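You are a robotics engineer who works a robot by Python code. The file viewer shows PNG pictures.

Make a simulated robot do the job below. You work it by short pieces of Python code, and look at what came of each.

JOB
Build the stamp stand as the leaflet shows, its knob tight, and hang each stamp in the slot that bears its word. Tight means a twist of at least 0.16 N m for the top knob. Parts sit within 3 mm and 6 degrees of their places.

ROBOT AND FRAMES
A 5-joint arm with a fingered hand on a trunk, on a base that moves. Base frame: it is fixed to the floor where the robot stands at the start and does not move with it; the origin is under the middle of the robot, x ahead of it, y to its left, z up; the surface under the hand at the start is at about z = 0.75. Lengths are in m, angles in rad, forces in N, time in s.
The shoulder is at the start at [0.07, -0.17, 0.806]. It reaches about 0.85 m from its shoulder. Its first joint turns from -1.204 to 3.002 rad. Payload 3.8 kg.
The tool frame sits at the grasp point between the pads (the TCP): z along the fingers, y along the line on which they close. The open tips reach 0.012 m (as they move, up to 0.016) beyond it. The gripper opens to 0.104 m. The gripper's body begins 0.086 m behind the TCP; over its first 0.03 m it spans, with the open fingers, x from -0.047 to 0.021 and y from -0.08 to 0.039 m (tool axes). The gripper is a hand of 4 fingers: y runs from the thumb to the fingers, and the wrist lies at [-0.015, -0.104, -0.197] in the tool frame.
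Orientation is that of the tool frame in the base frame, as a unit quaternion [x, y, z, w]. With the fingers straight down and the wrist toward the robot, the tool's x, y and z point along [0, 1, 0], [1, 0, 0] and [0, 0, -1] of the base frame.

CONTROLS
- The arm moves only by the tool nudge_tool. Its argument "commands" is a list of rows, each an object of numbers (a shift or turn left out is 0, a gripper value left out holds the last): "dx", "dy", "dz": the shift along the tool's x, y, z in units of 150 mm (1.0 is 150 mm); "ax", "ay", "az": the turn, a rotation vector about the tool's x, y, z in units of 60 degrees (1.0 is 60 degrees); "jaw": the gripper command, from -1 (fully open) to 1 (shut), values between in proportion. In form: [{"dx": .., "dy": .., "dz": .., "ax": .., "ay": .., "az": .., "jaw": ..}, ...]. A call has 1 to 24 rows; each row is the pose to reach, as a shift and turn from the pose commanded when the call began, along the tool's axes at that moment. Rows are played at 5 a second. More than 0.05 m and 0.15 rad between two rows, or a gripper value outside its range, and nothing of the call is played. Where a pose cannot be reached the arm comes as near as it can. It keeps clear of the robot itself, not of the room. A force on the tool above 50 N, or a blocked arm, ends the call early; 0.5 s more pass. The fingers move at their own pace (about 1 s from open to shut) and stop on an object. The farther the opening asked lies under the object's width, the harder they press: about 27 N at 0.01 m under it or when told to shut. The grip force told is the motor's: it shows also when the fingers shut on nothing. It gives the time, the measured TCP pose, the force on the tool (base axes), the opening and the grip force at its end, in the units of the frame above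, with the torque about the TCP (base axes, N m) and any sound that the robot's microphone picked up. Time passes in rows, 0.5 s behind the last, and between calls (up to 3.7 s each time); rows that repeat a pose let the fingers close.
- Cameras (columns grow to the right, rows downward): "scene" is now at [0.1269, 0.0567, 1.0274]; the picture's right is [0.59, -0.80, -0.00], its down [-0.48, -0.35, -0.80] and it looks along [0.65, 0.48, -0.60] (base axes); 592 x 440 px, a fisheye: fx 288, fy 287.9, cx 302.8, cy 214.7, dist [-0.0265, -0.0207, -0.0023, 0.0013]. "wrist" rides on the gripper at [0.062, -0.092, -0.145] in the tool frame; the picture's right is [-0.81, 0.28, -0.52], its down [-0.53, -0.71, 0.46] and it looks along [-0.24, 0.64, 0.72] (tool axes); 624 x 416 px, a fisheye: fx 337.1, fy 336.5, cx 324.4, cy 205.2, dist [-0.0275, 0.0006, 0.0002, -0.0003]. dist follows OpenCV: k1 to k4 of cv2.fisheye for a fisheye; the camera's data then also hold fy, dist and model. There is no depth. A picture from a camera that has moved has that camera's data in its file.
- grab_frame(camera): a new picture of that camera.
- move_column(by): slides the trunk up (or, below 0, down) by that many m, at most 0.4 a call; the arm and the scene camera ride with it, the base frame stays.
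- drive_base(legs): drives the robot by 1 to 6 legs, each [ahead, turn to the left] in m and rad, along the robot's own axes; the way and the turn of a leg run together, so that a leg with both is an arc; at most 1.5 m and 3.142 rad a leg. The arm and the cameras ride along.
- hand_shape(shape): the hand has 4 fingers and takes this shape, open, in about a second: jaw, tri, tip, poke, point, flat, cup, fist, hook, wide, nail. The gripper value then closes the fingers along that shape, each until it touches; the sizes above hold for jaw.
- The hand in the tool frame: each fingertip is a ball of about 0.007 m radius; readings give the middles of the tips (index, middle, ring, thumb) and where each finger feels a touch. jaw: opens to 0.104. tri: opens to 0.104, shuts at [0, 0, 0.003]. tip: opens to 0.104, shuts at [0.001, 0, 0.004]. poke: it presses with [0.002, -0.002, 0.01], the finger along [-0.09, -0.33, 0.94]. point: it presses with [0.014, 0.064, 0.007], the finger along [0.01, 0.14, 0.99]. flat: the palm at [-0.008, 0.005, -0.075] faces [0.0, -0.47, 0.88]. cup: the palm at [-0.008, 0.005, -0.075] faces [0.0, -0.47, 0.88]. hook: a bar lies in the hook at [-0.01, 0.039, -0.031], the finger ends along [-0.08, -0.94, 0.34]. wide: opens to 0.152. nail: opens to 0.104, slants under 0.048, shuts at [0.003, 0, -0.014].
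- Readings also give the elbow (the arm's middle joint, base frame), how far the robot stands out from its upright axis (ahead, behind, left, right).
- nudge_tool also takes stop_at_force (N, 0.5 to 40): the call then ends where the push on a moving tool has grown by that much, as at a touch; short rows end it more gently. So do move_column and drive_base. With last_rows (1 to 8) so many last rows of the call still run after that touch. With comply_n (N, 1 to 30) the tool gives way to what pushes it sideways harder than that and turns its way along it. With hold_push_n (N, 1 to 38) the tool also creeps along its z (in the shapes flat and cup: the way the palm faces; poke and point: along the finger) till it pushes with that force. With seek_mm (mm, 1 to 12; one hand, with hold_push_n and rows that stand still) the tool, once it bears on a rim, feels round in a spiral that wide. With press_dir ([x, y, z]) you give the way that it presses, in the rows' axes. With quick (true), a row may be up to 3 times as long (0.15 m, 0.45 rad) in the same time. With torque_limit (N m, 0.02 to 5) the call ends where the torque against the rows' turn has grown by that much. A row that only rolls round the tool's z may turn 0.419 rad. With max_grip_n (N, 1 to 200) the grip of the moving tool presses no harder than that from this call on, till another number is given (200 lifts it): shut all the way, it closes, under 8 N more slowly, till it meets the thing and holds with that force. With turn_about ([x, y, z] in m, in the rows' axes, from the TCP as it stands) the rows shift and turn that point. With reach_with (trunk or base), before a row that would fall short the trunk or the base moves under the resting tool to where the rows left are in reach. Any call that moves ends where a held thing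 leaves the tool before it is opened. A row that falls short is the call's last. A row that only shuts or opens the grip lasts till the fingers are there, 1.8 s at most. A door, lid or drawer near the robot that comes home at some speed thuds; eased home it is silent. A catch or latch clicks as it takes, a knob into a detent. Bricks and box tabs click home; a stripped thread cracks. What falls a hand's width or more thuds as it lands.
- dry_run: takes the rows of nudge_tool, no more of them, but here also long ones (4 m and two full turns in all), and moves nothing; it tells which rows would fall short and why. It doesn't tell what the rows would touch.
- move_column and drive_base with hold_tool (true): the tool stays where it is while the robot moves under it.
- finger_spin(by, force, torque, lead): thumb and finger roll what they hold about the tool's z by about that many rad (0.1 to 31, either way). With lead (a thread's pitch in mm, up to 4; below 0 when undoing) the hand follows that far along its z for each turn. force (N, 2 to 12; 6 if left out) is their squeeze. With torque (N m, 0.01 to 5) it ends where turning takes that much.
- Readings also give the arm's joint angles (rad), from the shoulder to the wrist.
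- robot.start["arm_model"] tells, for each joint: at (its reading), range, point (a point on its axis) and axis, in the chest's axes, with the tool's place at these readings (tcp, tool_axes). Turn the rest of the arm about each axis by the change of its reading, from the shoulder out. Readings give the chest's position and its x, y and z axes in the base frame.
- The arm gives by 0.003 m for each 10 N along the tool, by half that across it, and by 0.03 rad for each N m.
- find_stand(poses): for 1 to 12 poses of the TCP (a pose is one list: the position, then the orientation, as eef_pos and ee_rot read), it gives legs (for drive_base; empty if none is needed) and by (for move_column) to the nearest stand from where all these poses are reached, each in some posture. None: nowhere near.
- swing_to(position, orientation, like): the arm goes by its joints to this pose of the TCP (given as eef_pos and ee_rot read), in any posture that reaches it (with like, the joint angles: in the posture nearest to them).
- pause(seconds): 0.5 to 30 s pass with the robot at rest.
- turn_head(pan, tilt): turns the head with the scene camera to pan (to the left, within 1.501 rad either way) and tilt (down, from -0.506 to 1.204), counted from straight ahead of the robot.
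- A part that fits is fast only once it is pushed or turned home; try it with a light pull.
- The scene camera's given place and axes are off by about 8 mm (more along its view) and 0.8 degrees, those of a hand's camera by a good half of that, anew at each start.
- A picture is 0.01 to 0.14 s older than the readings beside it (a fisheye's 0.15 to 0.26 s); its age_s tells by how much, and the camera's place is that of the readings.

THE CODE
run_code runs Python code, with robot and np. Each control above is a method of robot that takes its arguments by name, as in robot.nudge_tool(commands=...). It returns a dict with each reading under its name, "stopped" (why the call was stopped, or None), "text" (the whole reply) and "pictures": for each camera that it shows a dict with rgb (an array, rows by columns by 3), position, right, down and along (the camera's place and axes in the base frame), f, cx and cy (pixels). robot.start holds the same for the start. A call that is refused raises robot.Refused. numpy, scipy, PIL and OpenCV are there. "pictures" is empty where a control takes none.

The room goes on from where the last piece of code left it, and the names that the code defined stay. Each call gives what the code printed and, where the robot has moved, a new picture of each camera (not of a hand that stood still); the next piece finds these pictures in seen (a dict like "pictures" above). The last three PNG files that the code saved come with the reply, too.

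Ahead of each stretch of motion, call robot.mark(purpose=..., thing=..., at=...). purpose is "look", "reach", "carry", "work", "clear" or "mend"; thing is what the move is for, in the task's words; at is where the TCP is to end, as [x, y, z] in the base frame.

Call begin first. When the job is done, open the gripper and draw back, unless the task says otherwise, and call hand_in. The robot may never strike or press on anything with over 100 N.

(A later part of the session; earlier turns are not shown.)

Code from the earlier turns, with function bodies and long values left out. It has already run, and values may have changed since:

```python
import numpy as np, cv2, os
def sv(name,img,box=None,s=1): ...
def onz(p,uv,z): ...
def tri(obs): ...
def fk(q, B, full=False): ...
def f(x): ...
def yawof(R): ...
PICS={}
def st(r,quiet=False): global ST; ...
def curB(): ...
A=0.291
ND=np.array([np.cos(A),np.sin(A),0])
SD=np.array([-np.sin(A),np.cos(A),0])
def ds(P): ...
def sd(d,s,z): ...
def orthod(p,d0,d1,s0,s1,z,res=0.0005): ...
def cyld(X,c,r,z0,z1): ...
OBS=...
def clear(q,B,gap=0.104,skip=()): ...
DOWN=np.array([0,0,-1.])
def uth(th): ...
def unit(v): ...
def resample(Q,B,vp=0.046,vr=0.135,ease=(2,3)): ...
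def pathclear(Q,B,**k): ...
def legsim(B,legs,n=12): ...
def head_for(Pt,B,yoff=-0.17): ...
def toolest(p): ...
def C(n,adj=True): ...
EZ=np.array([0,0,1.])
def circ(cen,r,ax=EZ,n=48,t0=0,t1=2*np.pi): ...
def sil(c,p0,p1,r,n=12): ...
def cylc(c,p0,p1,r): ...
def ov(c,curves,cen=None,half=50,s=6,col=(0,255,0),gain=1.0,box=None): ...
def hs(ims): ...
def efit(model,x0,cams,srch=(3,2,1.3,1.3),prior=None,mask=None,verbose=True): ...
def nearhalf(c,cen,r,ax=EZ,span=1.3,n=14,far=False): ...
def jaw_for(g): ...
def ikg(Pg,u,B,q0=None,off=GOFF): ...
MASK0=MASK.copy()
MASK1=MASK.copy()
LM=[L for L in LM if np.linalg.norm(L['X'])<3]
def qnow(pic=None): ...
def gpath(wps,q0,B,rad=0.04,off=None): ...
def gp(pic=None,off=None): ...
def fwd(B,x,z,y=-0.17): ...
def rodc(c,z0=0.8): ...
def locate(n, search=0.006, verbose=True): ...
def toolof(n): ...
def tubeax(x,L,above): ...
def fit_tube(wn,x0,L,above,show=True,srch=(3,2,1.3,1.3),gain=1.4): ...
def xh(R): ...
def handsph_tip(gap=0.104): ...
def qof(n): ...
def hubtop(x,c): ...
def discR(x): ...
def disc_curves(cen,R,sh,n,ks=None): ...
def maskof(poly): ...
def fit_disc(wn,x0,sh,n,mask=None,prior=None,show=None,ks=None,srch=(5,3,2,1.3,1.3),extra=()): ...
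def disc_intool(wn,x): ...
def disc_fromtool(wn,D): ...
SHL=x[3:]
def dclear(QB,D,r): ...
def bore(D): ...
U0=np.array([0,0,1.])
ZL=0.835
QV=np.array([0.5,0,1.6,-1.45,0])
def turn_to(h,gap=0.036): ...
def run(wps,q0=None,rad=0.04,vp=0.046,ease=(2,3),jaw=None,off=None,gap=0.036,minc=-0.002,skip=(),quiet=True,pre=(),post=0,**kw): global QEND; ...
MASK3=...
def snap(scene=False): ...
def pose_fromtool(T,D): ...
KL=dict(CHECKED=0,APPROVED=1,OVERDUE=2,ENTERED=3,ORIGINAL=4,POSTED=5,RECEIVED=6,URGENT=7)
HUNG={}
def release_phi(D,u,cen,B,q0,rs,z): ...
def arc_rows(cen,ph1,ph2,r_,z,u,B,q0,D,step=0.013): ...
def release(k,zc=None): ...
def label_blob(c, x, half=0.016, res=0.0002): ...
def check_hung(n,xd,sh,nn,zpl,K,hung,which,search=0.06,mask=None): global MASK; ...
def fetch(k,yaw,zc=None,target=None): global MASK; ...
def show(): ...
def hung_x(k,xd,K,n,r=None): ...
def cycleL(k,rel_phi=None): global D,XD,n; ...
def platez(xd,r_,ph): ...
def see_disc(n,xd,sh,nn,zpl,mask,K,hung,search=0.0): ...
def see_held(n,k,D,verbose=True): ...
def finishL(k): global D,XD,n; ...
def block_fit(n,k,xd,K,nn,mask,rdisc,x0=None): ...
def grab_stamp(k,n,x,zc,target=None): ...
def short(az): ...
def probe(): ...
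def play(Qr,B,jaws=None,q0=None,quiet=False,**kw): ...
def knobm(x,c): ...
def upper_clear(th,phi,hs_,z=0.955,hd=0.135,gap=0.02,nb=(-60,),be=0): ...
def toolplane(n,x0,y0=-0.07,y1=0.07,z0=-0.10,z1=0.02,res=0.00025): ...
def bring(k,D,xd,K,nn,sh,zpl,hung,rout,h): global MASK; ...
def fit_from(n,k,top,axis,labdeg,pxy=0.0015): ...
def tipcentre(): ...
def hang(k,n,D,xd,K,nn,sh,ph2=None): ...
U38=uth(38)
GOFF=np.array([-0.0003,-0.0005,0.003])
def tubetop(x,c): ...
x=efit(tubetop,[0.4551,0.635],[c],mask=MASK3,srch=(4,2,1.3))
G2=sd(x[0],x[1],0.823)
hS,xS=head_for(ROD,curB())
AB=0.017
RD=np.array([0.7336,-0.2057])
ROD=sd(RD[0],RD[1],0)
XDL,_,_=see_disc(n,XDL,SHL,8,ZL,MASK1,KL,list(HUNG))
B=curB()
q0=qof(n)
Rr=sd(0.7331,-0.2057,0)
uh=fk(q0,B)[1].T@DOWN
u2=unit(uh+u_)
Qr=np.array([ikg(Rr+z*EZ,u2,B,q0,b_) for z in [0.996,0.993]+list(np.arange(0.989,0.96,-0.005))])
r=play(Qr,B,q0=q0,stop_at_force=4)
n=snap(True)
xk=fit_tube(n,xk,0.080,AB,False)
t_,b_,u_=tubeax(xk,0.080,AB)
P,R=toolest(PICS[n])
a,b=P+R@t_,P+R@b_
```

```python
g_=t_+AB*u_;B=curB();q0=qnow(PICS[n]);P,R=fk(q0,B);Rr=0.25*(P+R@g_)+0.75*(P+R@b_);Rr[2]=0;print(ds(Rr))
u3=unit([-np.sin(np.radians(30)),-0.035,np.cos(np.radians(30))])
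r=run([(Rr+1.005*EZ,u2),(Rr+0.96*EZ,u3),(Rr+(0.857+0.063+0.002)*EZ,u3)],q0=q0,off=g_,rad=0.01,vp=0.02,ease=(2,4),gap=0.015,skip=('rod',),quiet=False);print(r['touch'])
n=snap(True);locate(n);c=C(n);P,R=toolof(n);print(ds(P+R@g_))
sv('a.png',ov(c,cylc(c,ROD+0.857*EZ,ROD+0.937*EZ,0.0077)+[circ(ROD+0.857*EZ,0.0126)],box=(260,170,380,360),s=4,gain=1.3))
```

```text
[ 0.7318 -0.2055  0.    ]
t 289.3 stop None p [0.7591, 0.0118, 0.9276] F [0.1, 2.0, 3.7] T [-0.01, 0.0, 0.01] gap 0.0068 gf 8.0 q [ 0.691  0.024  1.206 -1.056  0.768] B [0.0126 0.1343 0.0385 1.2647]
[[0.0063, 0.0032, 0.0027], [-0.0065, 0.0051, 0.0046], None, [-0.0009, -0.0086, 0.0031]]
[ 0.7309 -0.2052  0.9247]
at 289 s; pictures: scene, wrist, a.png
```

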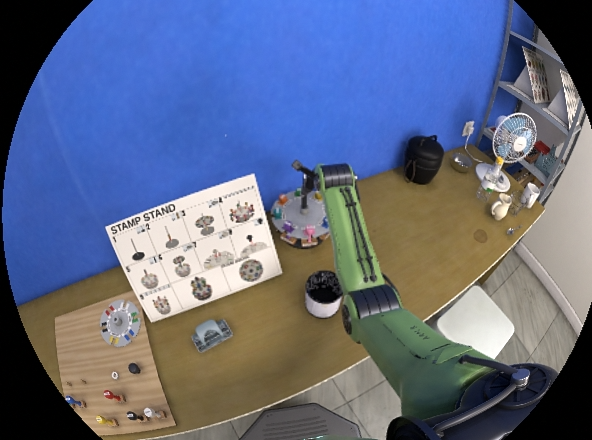

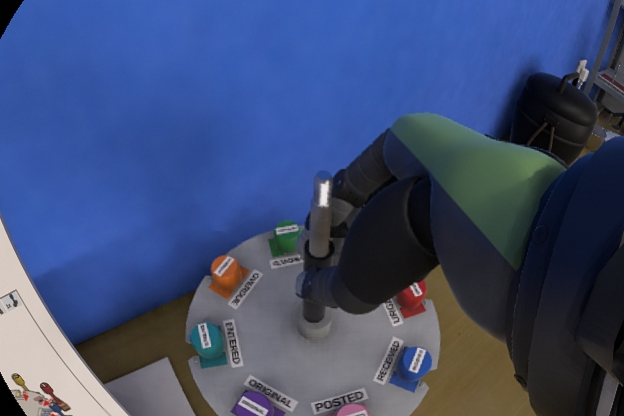

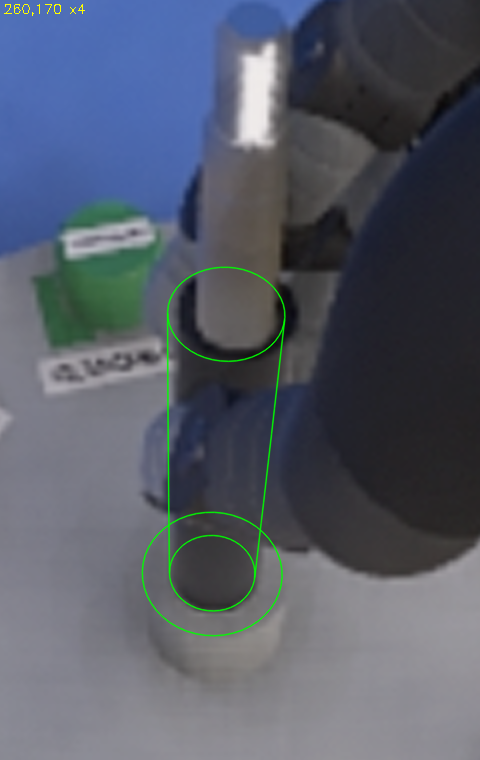

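```python
U15=uth(15);B=curB();q0=qnow(PICS[n]);P,R=fk(q0,B);g0=P+R@GOFF
robot.mark(purpose='clear',thing='black tube',at=[float(v) for v in fwd(B,0.55,0.96)])
r=run([(g0-0.045*xh(R)+0.012*EZ,u3),(fwd(B,0.55,0.96),U15)],q0=q0,rad=0.03,pre=[jaw_for(0.04)],gap=0.04,skip=('rod',))
n=snap(True);locate(n);c=C(n)
sv('a.png',ov(c,cylc(c,ROD+0.857*EZ,ROD+0.937*EZ,0.0077)+[circ(ROD+0.857*EZ,0.0126)]+rodc(c,0.94),ROD+0.9*EZ,half=80,s=4,gain=1.3))
HUBU=sd(0.6266,0.4553,0.7755);handsph=handsph_tip;B=curB()
for yo in(-0.17,-0.13):
    h,x=head_for(HUBU,B,yo);b=np.array([B[0],B[1],h,B[3]]);q=ikg(HUBU,U15,b,QV);print(h,x,q,np.degrees(yawof(fk(q,b)[1])-A),clear(q,b,gap=0.048))
b=np.array([B[0],B[1],hS,B[3]]);q=ikg(ROD+0.955*EZ,U15,b,QV);print(np.degrees(yawof(fk(q,b)[1])-A),q)
```

```text
W76 15 marks [-0.4 -0.   0.1 -0.6 -0.6  1.2]
1.0729825215712672 0.6415817071833136 [ 0.4191  0.0437  1.2498 -0.9805  0.4822] 22.027656936836397 {'desk': np.float64(0.011371192381661184), 'wall': np.float64(0.17440959949222823), 'leaf': np.float64(0.04216852871560992), 'punch': np.float64(0.08730984305901829), 'can': np.float64(0.24486831090605504), 'rod': np.float64(0.47006373157979725), 'stamps': np.float64(0.14770553553654328), 'tubes': np.float64(0.945), 'discL': np.float64(0.38705161485350403)}
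1.0111042372499244 0.6508664125550304 [ 0.4585 -0.0184  1.1878 -0.9568  0.3935] 23.887000804305927 {'desk': np.float64(0.01137119238141849), 'wall': np.float64(0.17363464885196667), 'leaf': np.float64(0.04286517484769883), 'punch': np.float64(0.09067721027014361), 'can': np.float64(0.25313053444076733), 'rod': np.float64(0.47456077075052744), 'stamps': np.float64(0.1490319374670052), 'tubes': np.float64(0.945), 'discL': np.float64(0.39277822405092583)}
-35.46466304943635 [ 0.8476  0.041   1.1202 -1.279   0.462 ]
at 292 s; pictures: scene, wrist, a.png
```

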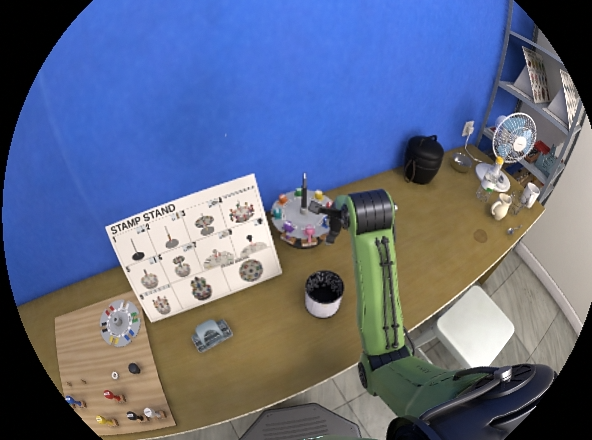

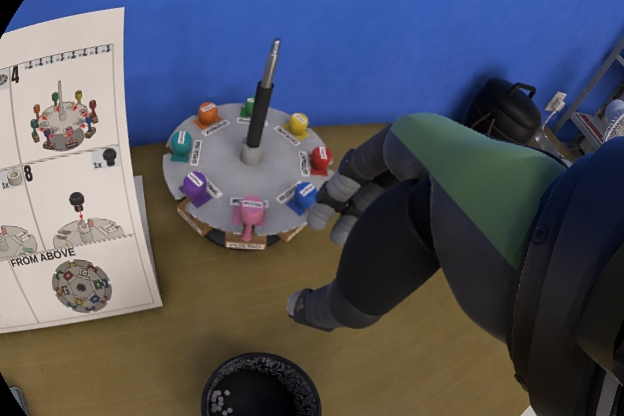

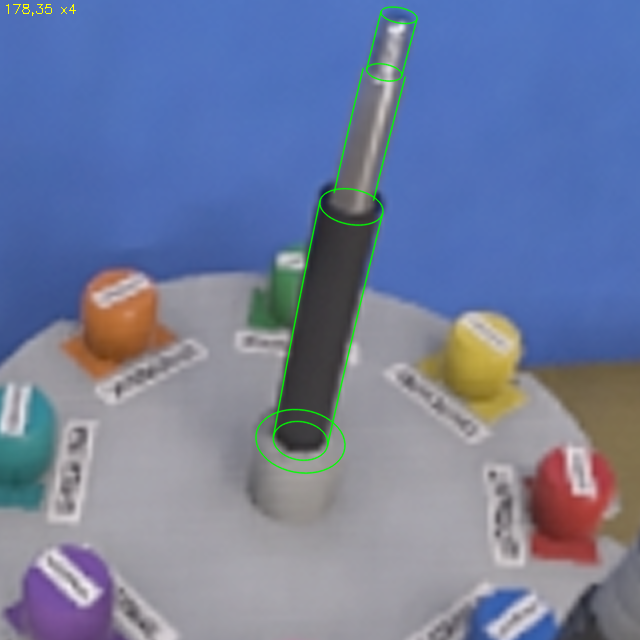

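```python
print(probe());robot.mark(purpose='reach',thing='small disc',at=[float(v) for v in HUBU])
h,x=head_for(HUBU,curB(),-0.16);turn_to(h,0.04);st(robot.hand_shape(shape='tip'),True);GOFF=np.array([0.0003,-0.001,0.003])
n=snap();MASK=MASK0;locate(n);nA=n
x=efit(hubtop,[0.6266,0.4553],[C(n)],mask=MASK0,srch=(4,2,1.3));assert np.abs(x-[0.6266,0.4553]).max()<0.003
g=gp();r=run([(HUBU+0.085*EZ+0.3*np.r_[(g-HUBU)[:2],0],U15),(HUBU+0.03*EZ,U15)],q0=qof(n),rad=0.05,gap=0.06,jaw=lambda m:[jaw_for(g) for g in np.maximum(np.linspace(0.09,0.0,m),0.046)],quiet=False)
n=snap(True);MASK=MASK1;locate(n);c=C(n)
SHU0=SHL.copy();SHU0[[0,1,4,5]]-=0.022
m=lambda x,c:disc_curves(sd(x[0],x[1],0.7597),discR([0,0,x[2]]),x[3:],6)
x=efit(m,np.r_[0.6266,0.4553,np.radians(31.5),SHU0],[c,C(nA)],mask=MASK0|MASK1,prior=[1,1,1,1,1,1e-6,1,1,1e-6,1]);SHU=x[3:];XU0=np.r_[x[:2],0.7597,0,0,x[2]]
sv('a.png',ov(c,m(x,c),box=(170,190,470,416),s=3));sv('b.png',orthod(c,0.54,0.715,0.37,0.545,0.7597,0.00022))
```

```text
[ 0.062 -0.06 ]
W77 19 marks [ 1.3  0.   0.8  0.5 -0.4 -0.5]
fit [0.626  0.4548] n 38 med 0.1
t 300.9 stop None p [0.4696, 0.618, 0.8092] F [0.1, -0.2, 1.3] T [-0.03, 0.04, 0.01] gap 0.0449 gf 0.1 q [ 0.443  0.01   1.318 -1.068  0.436] B [0.0138 0.1335 1.04   1.2652]
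W78 2 marks [ 1.1  1.6  0.  -0.4  0.3 -0.2]
fit [0.6262 0.4549 0.5508 0.0492 0.0702 0.006  0.0166 0.0376 0.047  0.02  ] n 363 med 0.15
at 301 s; pictures: scene, wrist, a.png, b.png
```

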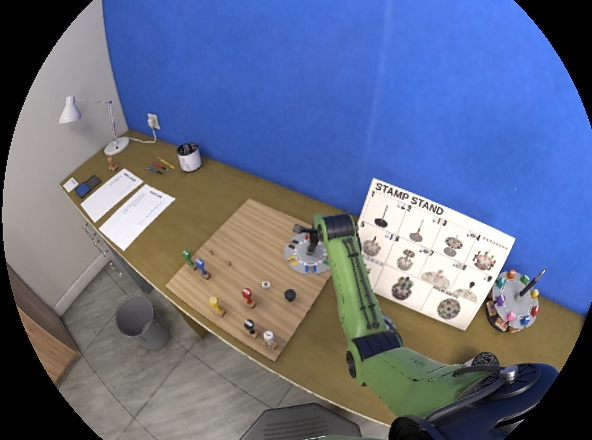

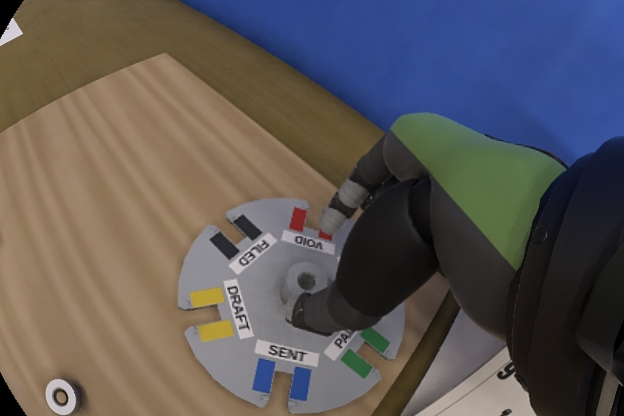

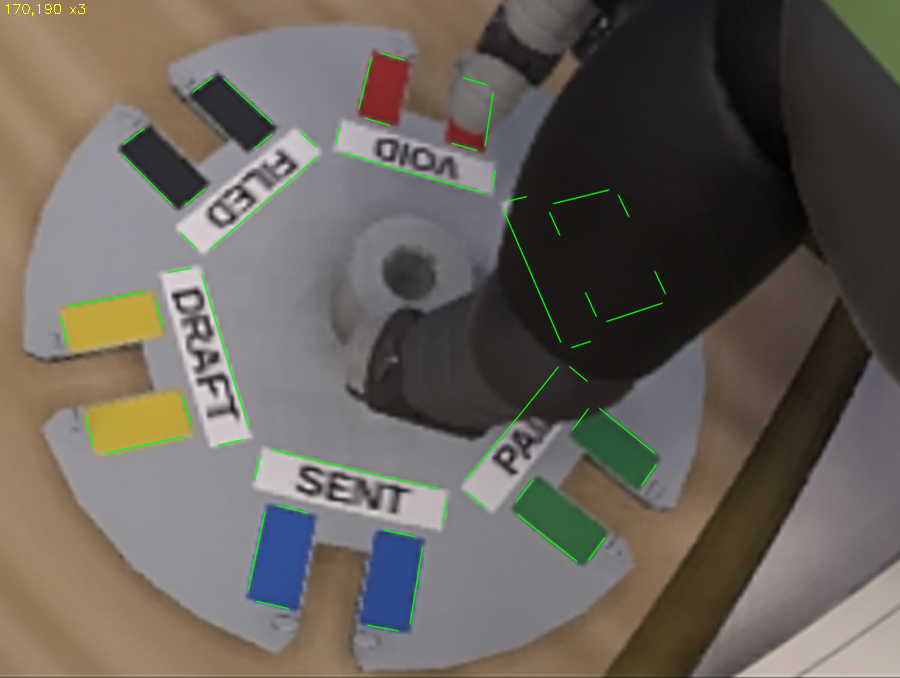

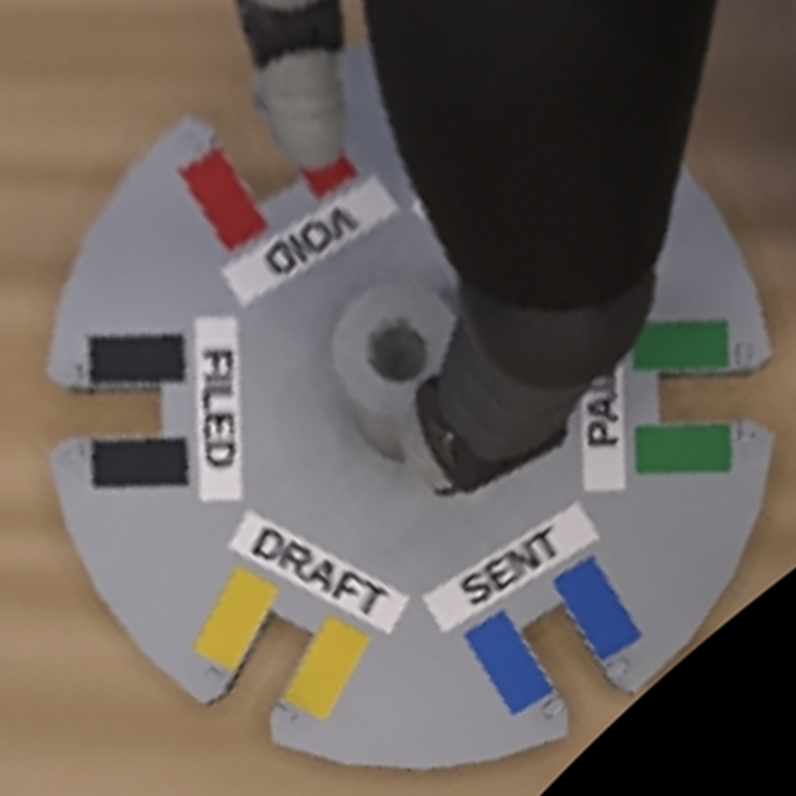

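```python
KU=dict(VOID=0,FILED=1,DRAFT=2,SENT=3,PAID=4,COPY=5);RSU=(SHU[0]+SHU[1])/2
for L in LM:
    if L['k']=='disc':L['gone']=True
HUBU=sd(XU0[0],XU0[1],0.7755);B=curB()
r=run([(HUBU+0.015*EZ,U15),(HUBU,U15)],q0=qof(n),rad=0.005,vp=0.012,ease=(1,2),gap=0.046,quiet=False)
n=snap();x=fit_disc(n,XU0,SHU,6,mask=MASK1,prior=[1,1,0.003,1e-4,1e-4,1]);DU=disc_intool(n,x);hub=DU[0]+0.0158*DU[1][:,2];print('hub in tool',hub)
assert np.abs(hub-GOFF)[0]<0.002
q0=qnow(PICS[n]);g=gp(PICS[n]);Q=gpath([(g+0.03*EZ+0.004*SD,U15),(g+0.14*EZ+0.008*SD-0.01*ND,U15),(fwd(B,0.56,1.04),U15)],q0,B,rad=0.05)
print(dclear([(q,B) for q in Q],DU,0.08),dclear([(Q[-1],b) for b in legsim(B,[[0,hS-B[2]]],24)],DU,0.08))
r=play(np.array([q0,q0]),B,[1.0,1.0],q0=q0,max_grip_n=12);print(r['touch'])
assert 0.015<r['finger_gap']<0.026
robot.mark(purpose='carry',thing='small disc',at=[float(v) for v in ROD+0.96*EZ])
r=play(resample(Q,B,vp=0.04,ease=(4,3)),B,q0=q0)
n=snap();x=fit_disc(n,disc_fromtool(n,DU),SHU,6);DU=disc_intool(n,x);assert np.abs(x[3:5]).max()<0.1
turn_to(hS,0.02);print(curB())
n=snap(True);x=fit_disc(n,disc_fromtool(n,DU),SHU,6,show='a.png');DU=disc_intool(n,x);print(DU[0],DU[1][:,2])
```

```text
t 302.2 stop None p [0.4718, 0.6173, 0.7792] F [1.0, 0.6, -0.3] T [-0.01, 0.01, -0.01] gap 0.0449 gf 0.1 q [ 0.445  0.012  1.204 -0.958  0.436] B [0.0139 0.1335 1.04   1.2652]
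fit [0.6257 0.4546 0.7594 0.     0.     0.5507] n 159 med 0.13
hub in tool [-0.0013 -0.0033  0.0036]
{'desk': -0.001, 'leaf': 0.019} {'leaf': 0.038}
t 304.3 stop None p [0.4701, 0.6184, 0.7771] F [-0.5, 0.0, 0.5] T [0.0, 0.02, 0.01] gap 0.0165 gf 11.8 q [ 0.447  0.012  1.201 -0.956  0.436] B [0.0138 0.1335 1.0401 1.2652]
[[0.0015, 0.0061, 0.004], None, None, [0.0001, -0.0188, 0.0036]]
t 306.9 stop None p [0.4455, 0.5278, 1.0433] F [-0.3, -0.1, -1.2] T [-0.01, 0.0, -0.02] gap 0.0167 gf 11.7 q [ 0.562  0.072  2.084 -1.963  0.515] B [0.014  0.1337 1.04   1.2652]
fit [0.5741 0.3773 1.0249 0.0405 0.0298 0.4097] n 151 med 0.13
[0.0139 0.1332 0.0971 1.2652]
fit [ 0.5636 -0.1514  1.0242  0.0382  0.0038 -0.4475] n 150 med 0.13
[-0.0058 -0.0025  0.0179] [ 0.2286  0.0216 -0.9733]
at 310 s; pictures: scene, wrist, a.png
```

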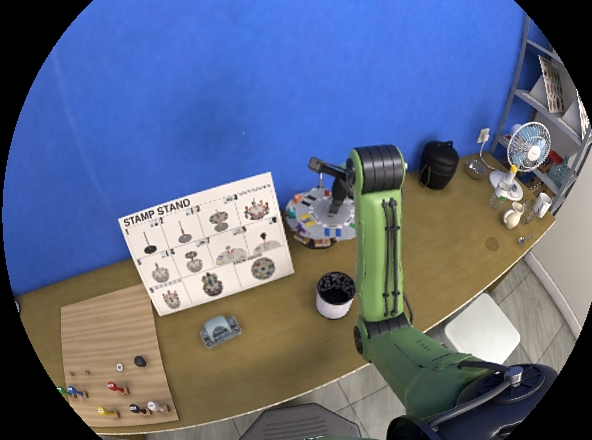

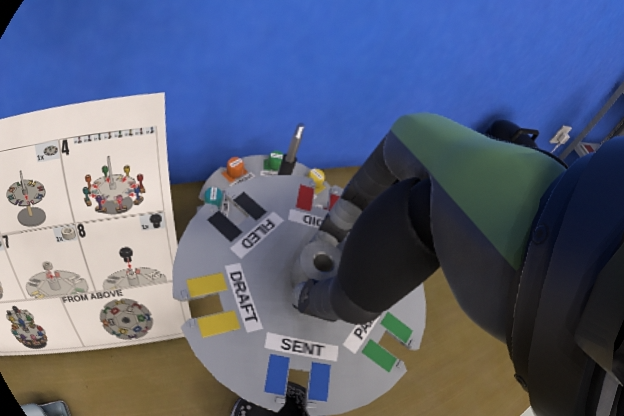

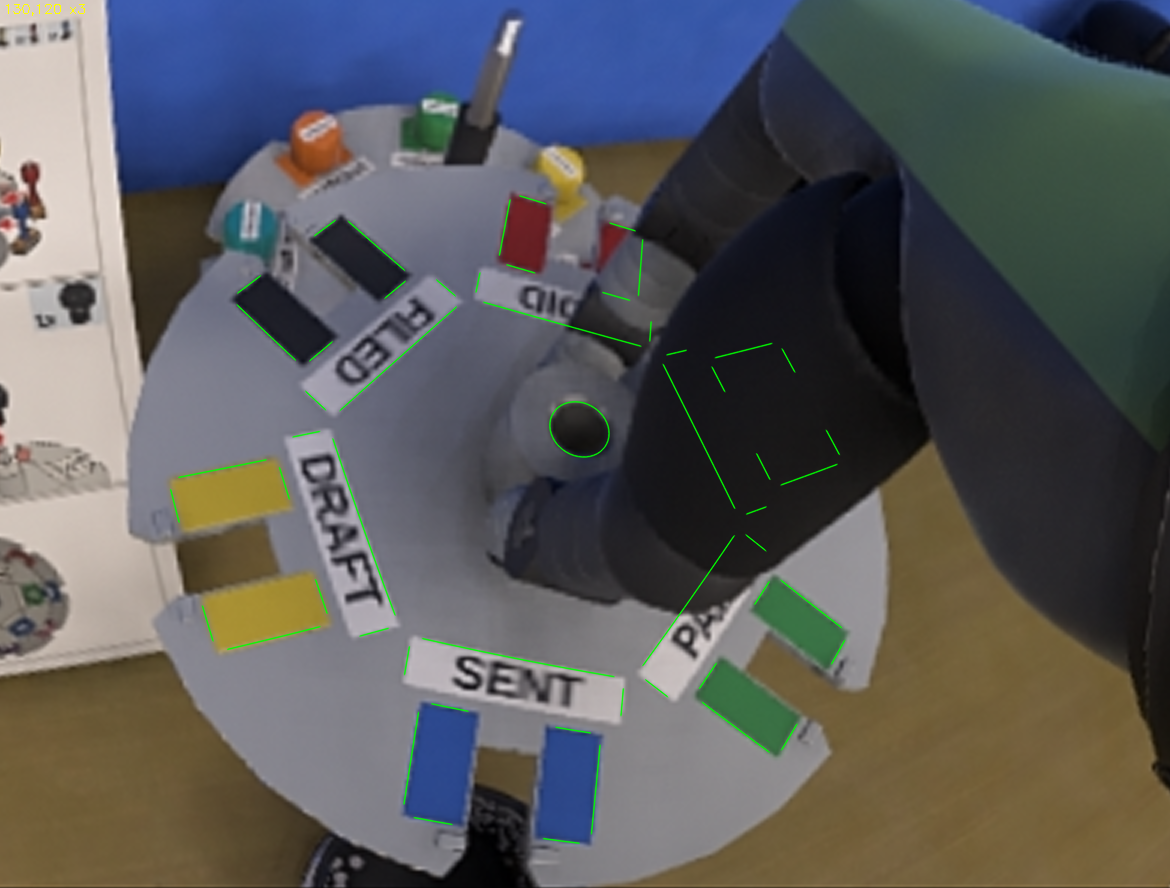

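```python
MASKU=maskof([(172,416),(172,255),(215,180),(300,170),(355,165),(400,108),(450,112),(570,160),(600,135),(624,130),(624,416)])
MASK=MASKU;locate(n);c=C(n);im0=ov(c,rodc(c,0.94)+[circ(ROD+0.939*EZ,0.0077)],ROD+0.97*EZ,half=30,s=8)
b_,u_=bore(DU);B=curB();q0=qof(n)
Q=gpath([(ROD+1.018*EZ-0.015*ND,u_),(ROD+0.996*EZ,u_)],q0,B,off=b_,rad=0.03);Qr=resample(Q,B,vp=0.035);print(len(Qr),Q[-1],dclear([(q,B) for q in Q],DU,0.08),pathclear(Q,B,gap=0.02))
r=play(Qr,B,q0=q0)
n=snap(True);x=fit_disc(n,disc_fromtool(n,DU),SHU,6);DU=disc_intool(n,x);b_,u_=bore(DU)
locate(n);locate('S'+n[1:]);P,R=toolof(n);print('bore',ds(P+R@b_),'readings',ds(gp(PICS[n],b_)),'rod',RD)
c=C('S'+n[1:]);m=lambda x,c:disc_curves(sd(x[0],x[1],ds(P+R@DU[0])[2]),R@DU[1],SHU,6,(1,2,3))
xs=efit(m,x[:2],[c],srch=(1.5,1.2,1.2));sv('a.png',hs([im0,ov(c,m(xs,c)+rodc(c,0.94),ROD+0.98*EZ,half=(45,30),s=8)]))
```

```text
W81 29 marks [-0.7  0.3 -0.3  0.  -0.4  0.6]
7 [ 0.9092  0.0737  1.2126 -1.4236  0.433 ] {'wall': 0.048, 'leaf': 0.045, 'rod': 0.028} {'rod': 0.018}
t 311.8 stop None p [0.7645, 0.0128, 1.0166] F [0.2, 0.0, -2.3] T [0.02, 0.0, 0.01] gap 0.016 gf 11.6 q [ 0.908  0.075  1.215 -1.426  0.435] B [0.0141 0.1333 0.0974 1.2652]
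fit [ 0.7338 -0.2057  0.9986  0.0339 -0.0174 -0.4144] n 152 med 0.13
W82 7 marks [-0.1 -0.5 -1.8 -0.4 -0.5  0.2]
S82 56 marks [ 0.1  0.2 -0.  -0.2  0.4 -0.1]
bore [ 0.7333 -0.2046  0.9971] readings [ 0.7338 -0.2056  0.9956] rod [ 0.7336 -0.2057]
fit [ 0.7331 -0.204 ] n 108 med 0.26
at 312 s; pictures: scene, wrist, a.png
```

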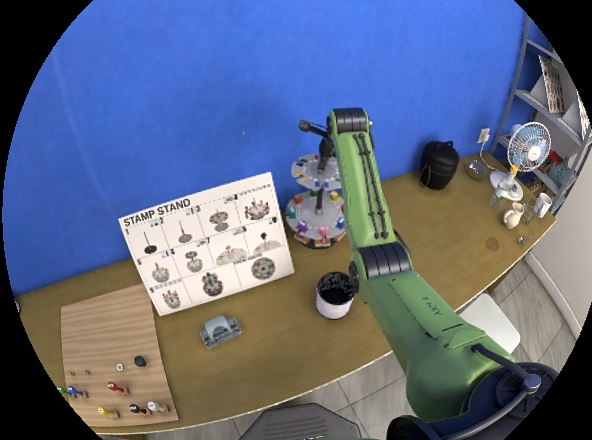

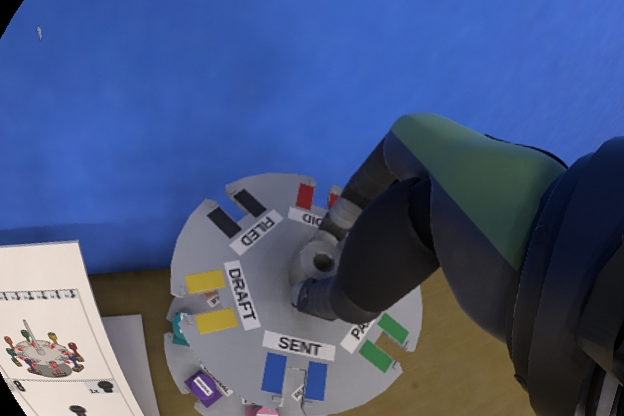

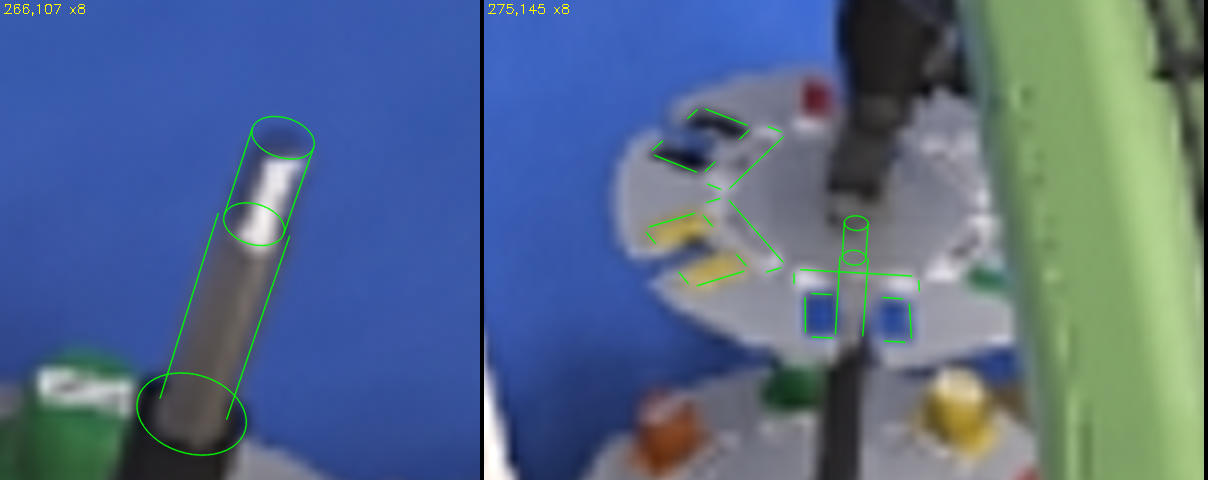

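```python
B=curB();q0=qof(n);uh=fk(q0,B)[1].T@DOWN;Rr=sd(0.7334,-0.2056,0)
Qr=np.array([ikg(Rr+z*EZ,uh,B,q0,b_) for z in [0.995,0.992]+list(np.arange(0.988,0.943,-0.005))+[0.940,0.938,0.936,0.934]]);print(len(Qr))
r=play(Qr,B,q0=q0,stop_at_force=4);print(r['touch'])
n=snap(True);x=fit_disc(n,disc_fromtool(n,DU),SHU,6);DU=disc_intool(n,x);locate(n);XU=pose_fromtool(toolof(n),DU);print(XU)
```

```text
16
t 315.3 stop stopped in row 15: the force on the tool changed by as much as was asked; the commanded pose now lies on the row's line, as far along as the tool got p [0.7642, 0.0134, 0.9601] F [-1.6, 0.1, 0.4] T [-0.01, -0.01, -0.01] gap 0.016 gf 12.1 q [ 0.836  0.075  1.143 -1.283  0.442] B [0.0143 0.134  0.0974 1.2651]
stopped in row 15: the force on the tool changed by as much as was asked; the commanded pose now lies on the row's line, as far along as the tool got
[[0.0008, 0.0066, 0.0044], None, None, [0.0013, -0.0168, 0.0029]]
fit [ 0.7332 -0.2058  0.9419  0.0008 -0.0011 -0.4736] n 152 med 0.12
W83 4 marks [ 0.1 -0.7  0.2 -0.  -0.   0.4]
[ 0.7338 -0.206   0.9421  0.001  -0.0013 -0.4738]
at 315 s; pictures: scene, wrist
```

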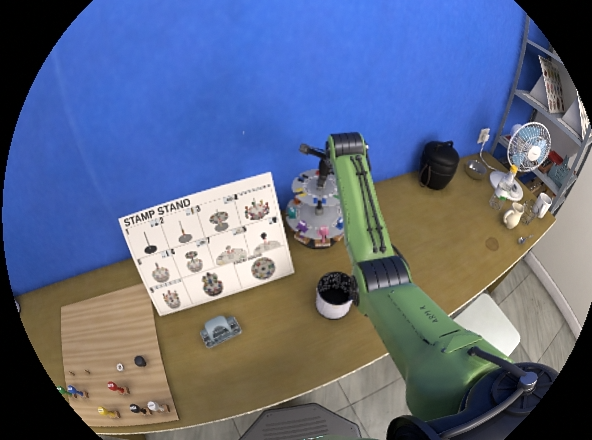

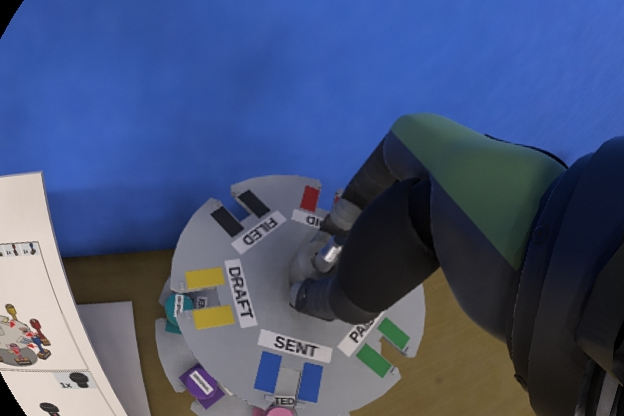

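```python
ZU=0.942;OBS['discU']=lambda X:cyld(X,RD,0.08,0.938,0.942)
B=curB();q0=qnow(PICS[n]);P,R=fk(q0,B);g0=P+R@GOFF
robot.mark(purpose='clear',thing='small disc',at=[float(v) for v in fwd(B,0.56,0.98)])
r=run([(g0+0.06*EZ,uh),(fwd(B,0.62,1.01),U0),(fwd(B,0.55,0.97),U0)],q0=q0,rad=0.03,pre=[jaw_for(0.044)],gap=0.044,skip=('rod',))
n=snap(True);MASK=MASK1;locate(n);XU,im,_=see_disc(n,XU,SHU,6,ZU,MASK1,KU,[],search=0.06)
def collarm(x,c):
    o=sd(x[0],x[1],0);return [circ(o+x[2]*EZ,x[3],n=36),circ(o+x[2]*EZ,x[4],n=20),nearhalf(c,o+x[5]*EZ,x[3],span=1.0,n=10)]
X=ds(onz(C('W78'),(62,396),0.768))[0];print(X)
XCo=efit(collarm,[X[0],X[1],0.768,0.011,0.0055,0.758],[C('W7'),C('W19'),C('W78'),C('W77')],mask=MASK0)
def knobm(x,c):
    o=sd(x[0],x[1],0);return [circ(o+x[2]*EZ,x[3],n=30)]+sil(c,o+(x[2]-0.013)*EZ,o+(x[2]-0.007)*EZ,x[4],5)
Xk,e=tri([(C('W5'),(45.7,10.3)),(C('W7'),(181,393.5)),(C('S0'),(160,175))]);print(ds(Xk),e)
sv('a.png',hs([im]+[ov(C(m),collarm(XCo,C(m)),half=25,s=7) for m in('W7','W78')]))
sv('b.png',hs([ov(C(m),[Xk],half=30,s=7,gain=1.6) for m in('W5','W7','W77')]))
```

```text
W84 17 marks [-0.7 -1.1 -0.8  1.5 -0.6 -0.2]
disc [ 0.7339 -0.2058  0.9422  0.0005 -0.     -0.4566] deg -26.2 quality 0.84
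[0.4615 0.4993 0.768 ]
fit [0.4594 0.5002 0.7667 0.0111 0.0055 0.7582] n 250 med 0.18
[0.4613 0.4197 0.7875] [array([-2.3904,  2.5165]), array([2.8023, 1.4561]), array([-1.6554,  0.0565])]
at 319 s; pictures: scene, wrist, a.png, b.png
```

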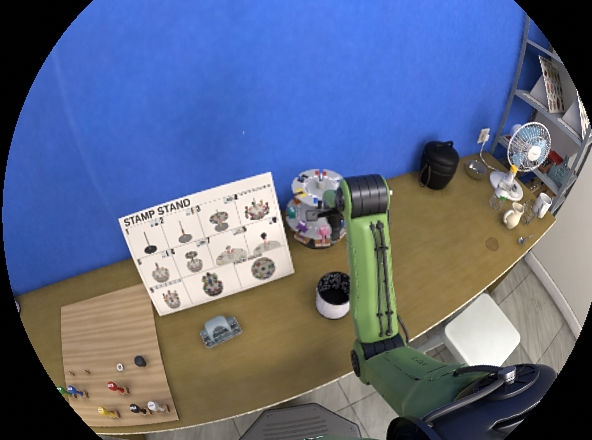

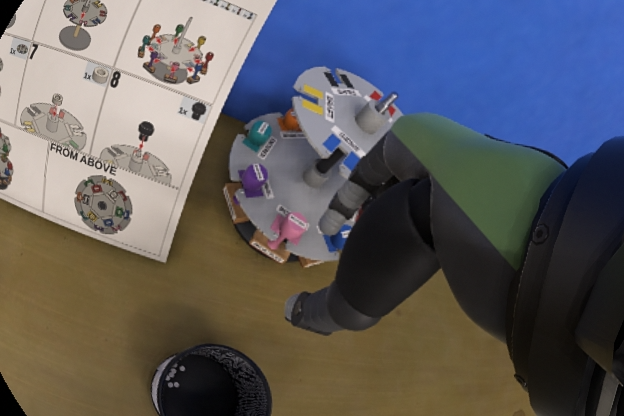

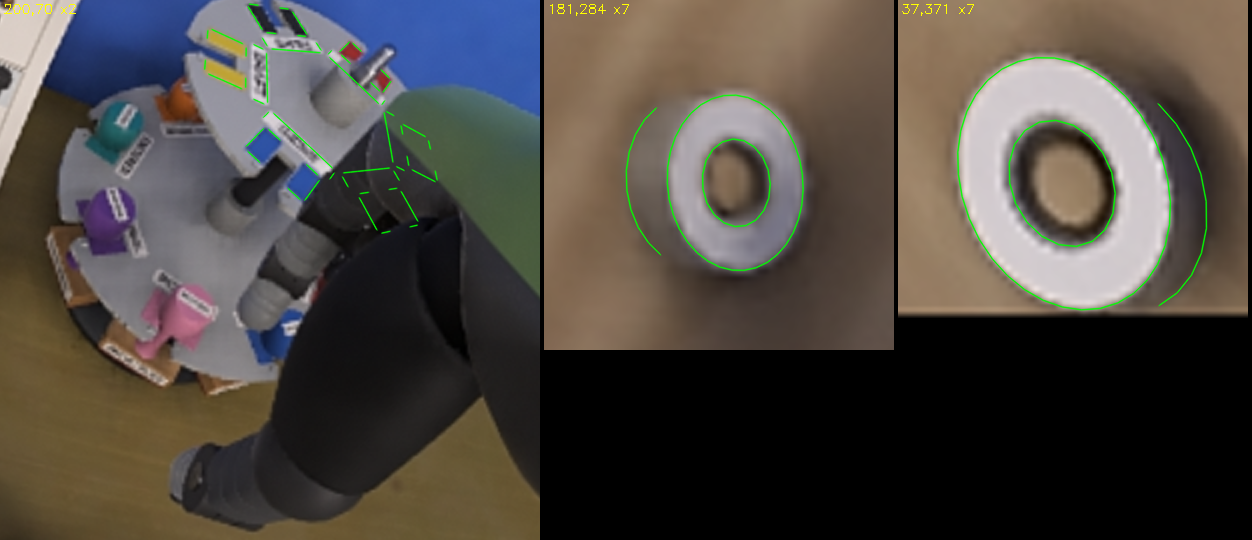

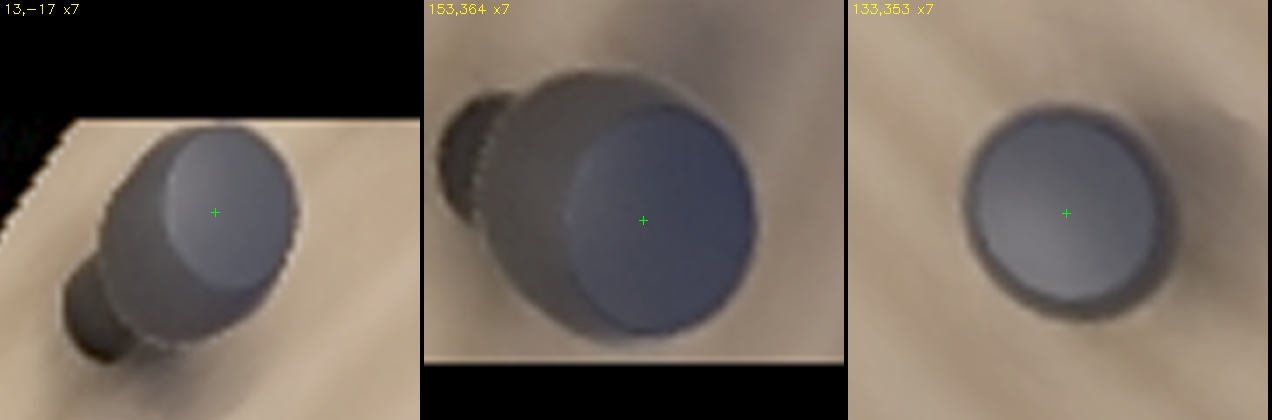

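```python
KN=np.array([0.4605,0.4205]);OBS['knob']=lambda X:cyld(X,KN,0.016,0.75,0.791)
GC=sd(XCo[0],XCo[1],0.765);print(probe());robot.mark(purpose='reach',thing='collar',at=[float(v) for v in GC])
h,x=head_for(GC,curB());b=np.array([*curB()[:2],h,curB()[3]]);print(clear(ikg(GC,U0,b,QV),b,gap=0.036));turn_to(h,0.044)
n=snap();MASK=MASK0;locate(n);x=efit(collarm,XCo,[C(n)],mask=MASK1,srch=(4,2,1.3),prior=[1,1,1e-4,1e-4,1e-4,1e-4]);assert np.abs(x-XCo)[:2].max()<0.004
g=gp();r=run([(GC+0.11*EZ+0.2*np.r_[(g-GC)[:2],0],U0),(GC+0.018*EZ,U0)],q0=qof(n),rad=0.05,gap=0.04,jaw=lambda m:[jaw_for(0.036)]*m,quiet=False,minc=0.003)
n=snap(True);MASK=MASK3;locate(n);c=C(n);x=efit(collarm,XCo,[c],mask=MASK3,srch=(4,2,1.3),prior=[1,1,1e-4,1e-4,1e-4,1e-4]);P,R=toolof(n);print(ds(P+R@GOFF),r['fingertips'])
sv('a.png',ov(c,collarm(x,c),box=(250,200,380,340),s=5))
```

```text
[ 0.051 -0.084]
{'desk': np.float64(0.0005000000767901927), 'wall': np.float64(0.3500277567136416), 'leaf': np.float64(0.18763363811486417), 'punch': np.float64(0.11089323952035454), 'can': np.float64(0.2652945729333114), 'rod': np.float64(0.5246889929527261), 'stamps': np.float64(0.029864655707755657), 'tubes': np.float64(0.945), 'discL': np.float64(0.4335732264416453), 'discU': np.float64(0.4498533248263598), 'knob': np.float64(0.02865177461726095)}
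W85 7 marks [ 0.2 -0.1 -0.1  0.3 -0.7 -1.2]
fit [0.4589 0.5    0.7667 0.0111 0.0056 0.7582] n 70 med 0.14
t 324.5 stop None p [0.2989, 0.613, 0.7837] F [0.3, 1.3, -0.5] T [0.02, -0.01, -0.03] gap 0.0372 gf 0.1 q [ 0.115  0.077  1.733 -1.211  0.136] B [0.0127 0.1333 1.3829 1.2648]
W86 1 marks [ 1.   0.1  0.2 -0.   0.2 -0. ]
fit [0.4592 0.5006 0.7668 0.0111 0.0055 0.7581] n 57 med 0.22
[0.4619 0.5002 0.7813] [[0.0004, 0.0236, 0.0043], [-0.0086, -0.0037, -0.0467], [-0.0249, -0.0066, -0.0551], [0.0004, -0.0261, 0.0034]]
at 324 s; pictures: scene, wrist, a.png
```

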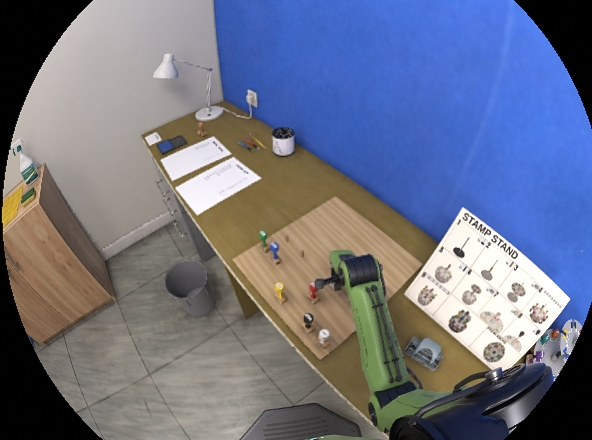

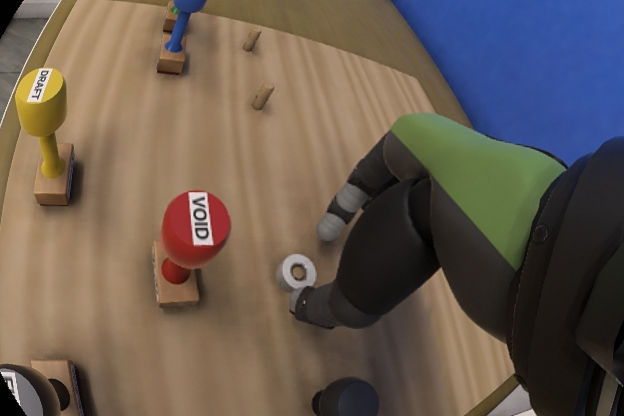

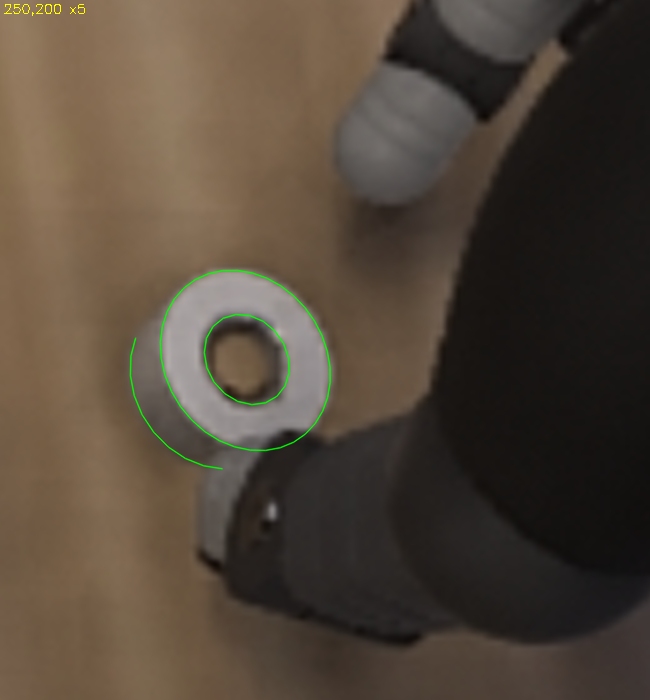

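```python
B=curB();q0=qof(n);Gc=sd(x[0],x[1],0)
Qr=np.array([ikg(Gc+z*EZ,U0,B,q0) for z in(0.778,0.774,0.770,0.767,0.765,0.763,0.761)])
r=play(Qr,B,q0=q0,stop_at_force=2.5);print(r.get('touch'),r['fingertips'])
n=snap();locate(n);c=C(n);x=efit(collarm,x,[c],mask=MASK3,srch=(4,2,1.3),prior=[1,1,1e-4,1e-4,1e-4,1e-4]);P,R=toolof(n);print(ds(P+R@GOFF),R.T@(sd(x[0],x[1],x[2])-P))
sv('a.png',ov(c,collarm(x,c),box=(250,200,380,340),s=5))
```

```text
t 326.3 stop stopped in row 7: the force on the tool changed by as much as was asked; the commanded pose now lies on the row's line, as far along as the tool got p [0.2926, 0.6129, 0.7706] F [-0.3, -0.1, 0.5] T [0.02, 0.04, -0.01] gap 0.0378 gf 0.1 q [ 0.099  0.066  1.705 -1.155  0.113] B [0.0127 0.1332 1.3829 1.2647]
stopped in row 7: the force on the tool changed by as much as was asked; the commanded pose now lies on the row's line, as far along as the tool got
[[0.0025, 0.0271, 0.0127], None, None, None] [[0.0001, 0.0251, 0.005], [-0.0086, -0.0037, -0.0467], [-0.0249, -0.0066, -0.0551], [0.0004, -0.0261, 0.0034]]
fit [0.4574 0.501  0.7668 0.0111 0.0054 0.7581] n 61 med 0.3
[0.4553 0.5015 0.7681] [-0.0017 -0.0003  0.0043]
at 326 s; pictures: scene, wrist, a.png
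```

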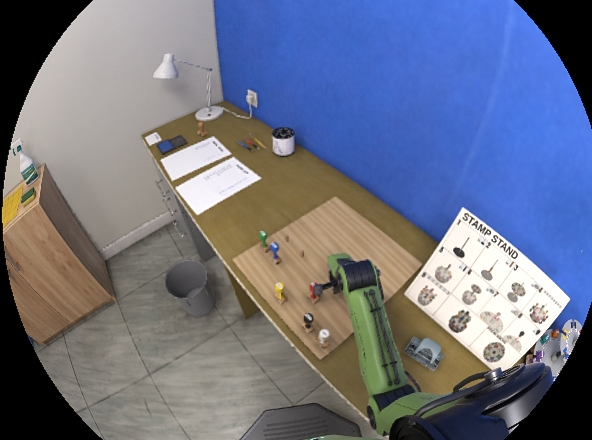

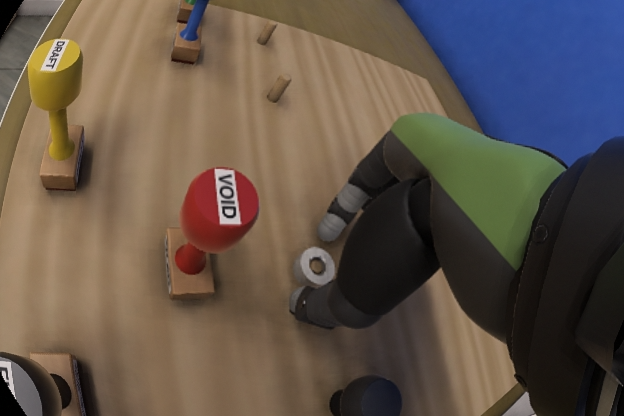

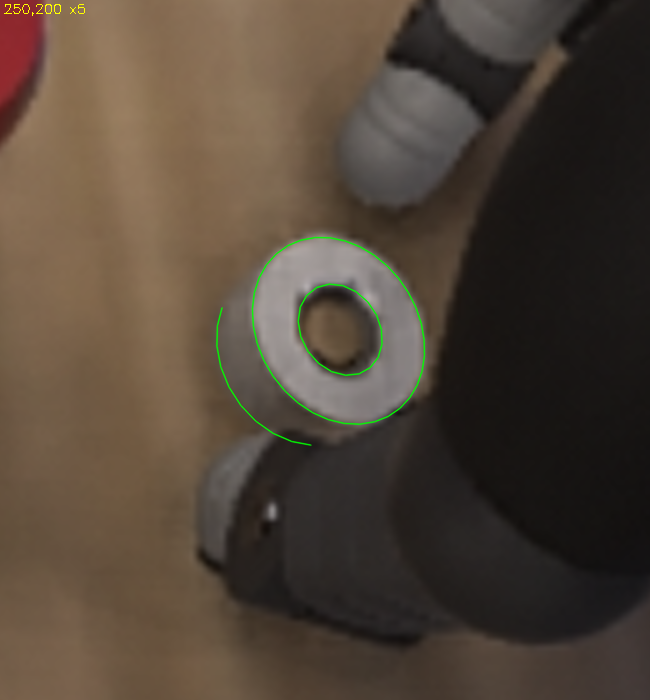

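```python
B=curB();q0=qnow(PICS[n]);P,R=fk(q0,B);g0=P+R@GOFF;uC=unit([0,-0.02,1])
G=g0+R@np.array([-0.0015,0,0])-0.0012*EZ;qg=ikg(G,uC,B,q0)
r=play(np.array([qg,qg,qg]),B,[None,1.0,1.0],q0=q0,max_grip_n=7);print(r.get('touch'),r['fingertips'])
robot.mark(purpose='carry',thing='collar',at=[float(v) for v in ROD+0.975*EZ])
r=play(np.array([ikg(G+z*EZ,uC,B,qg) for z in(0.003,0.007,0.012,0.018)]),B,q0=qg);print(r.get('touch'),r['fingertips'])
n=snap();c=C(n,False);sv('a.png',ov(c,[],box=(270,215,370,315),s=7))
```

```text
t 328.7 stop None p [0.2941, 0.6109, 0.7719] F [-0.1, -1.6, 3.2] T [-0.05, 0.02, 0.01] gap 0.0146 gf 7.3 q [ 0.089  0.065  1.716 -1.143  0.101] B [0.0125 0.1328 1.3829 1.2648]
[[0.0, 0.0085, 0.0039], None, None, [0.0019, -0.0141, 0.0061]] [[0.0012, 0.0138, 0.004], [-0.0085, -0.0031, -0.053], [-0.0247, -0.0069, -0.0622], [0.0001, -0.0165, 0.0026]]
t 330.5 stop None p [0.2919, 0.6106, 0.7898] F [0.3, 0.1, 1.1] T [0.0, 0.01, 0.0] gap 0.0144 gf 7.2 q [ 0.094  0.063  1.768 -1.203  0.101] B [0.0128 0.1333 1.3829 1.2648]
[[0.0002, 0.0102, 0.0041], None, None, [0.0013, -0.0115, 0.0029]] [[0.0002, 0.0138, 0.0033], [-0.0072, -0.0026, -0.0592], [-0.0247, -0.0049, -0.0648], [0.0001, -0.016, 0.0034]]
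at 331 s; pictures: scene, wrist, a.png
```

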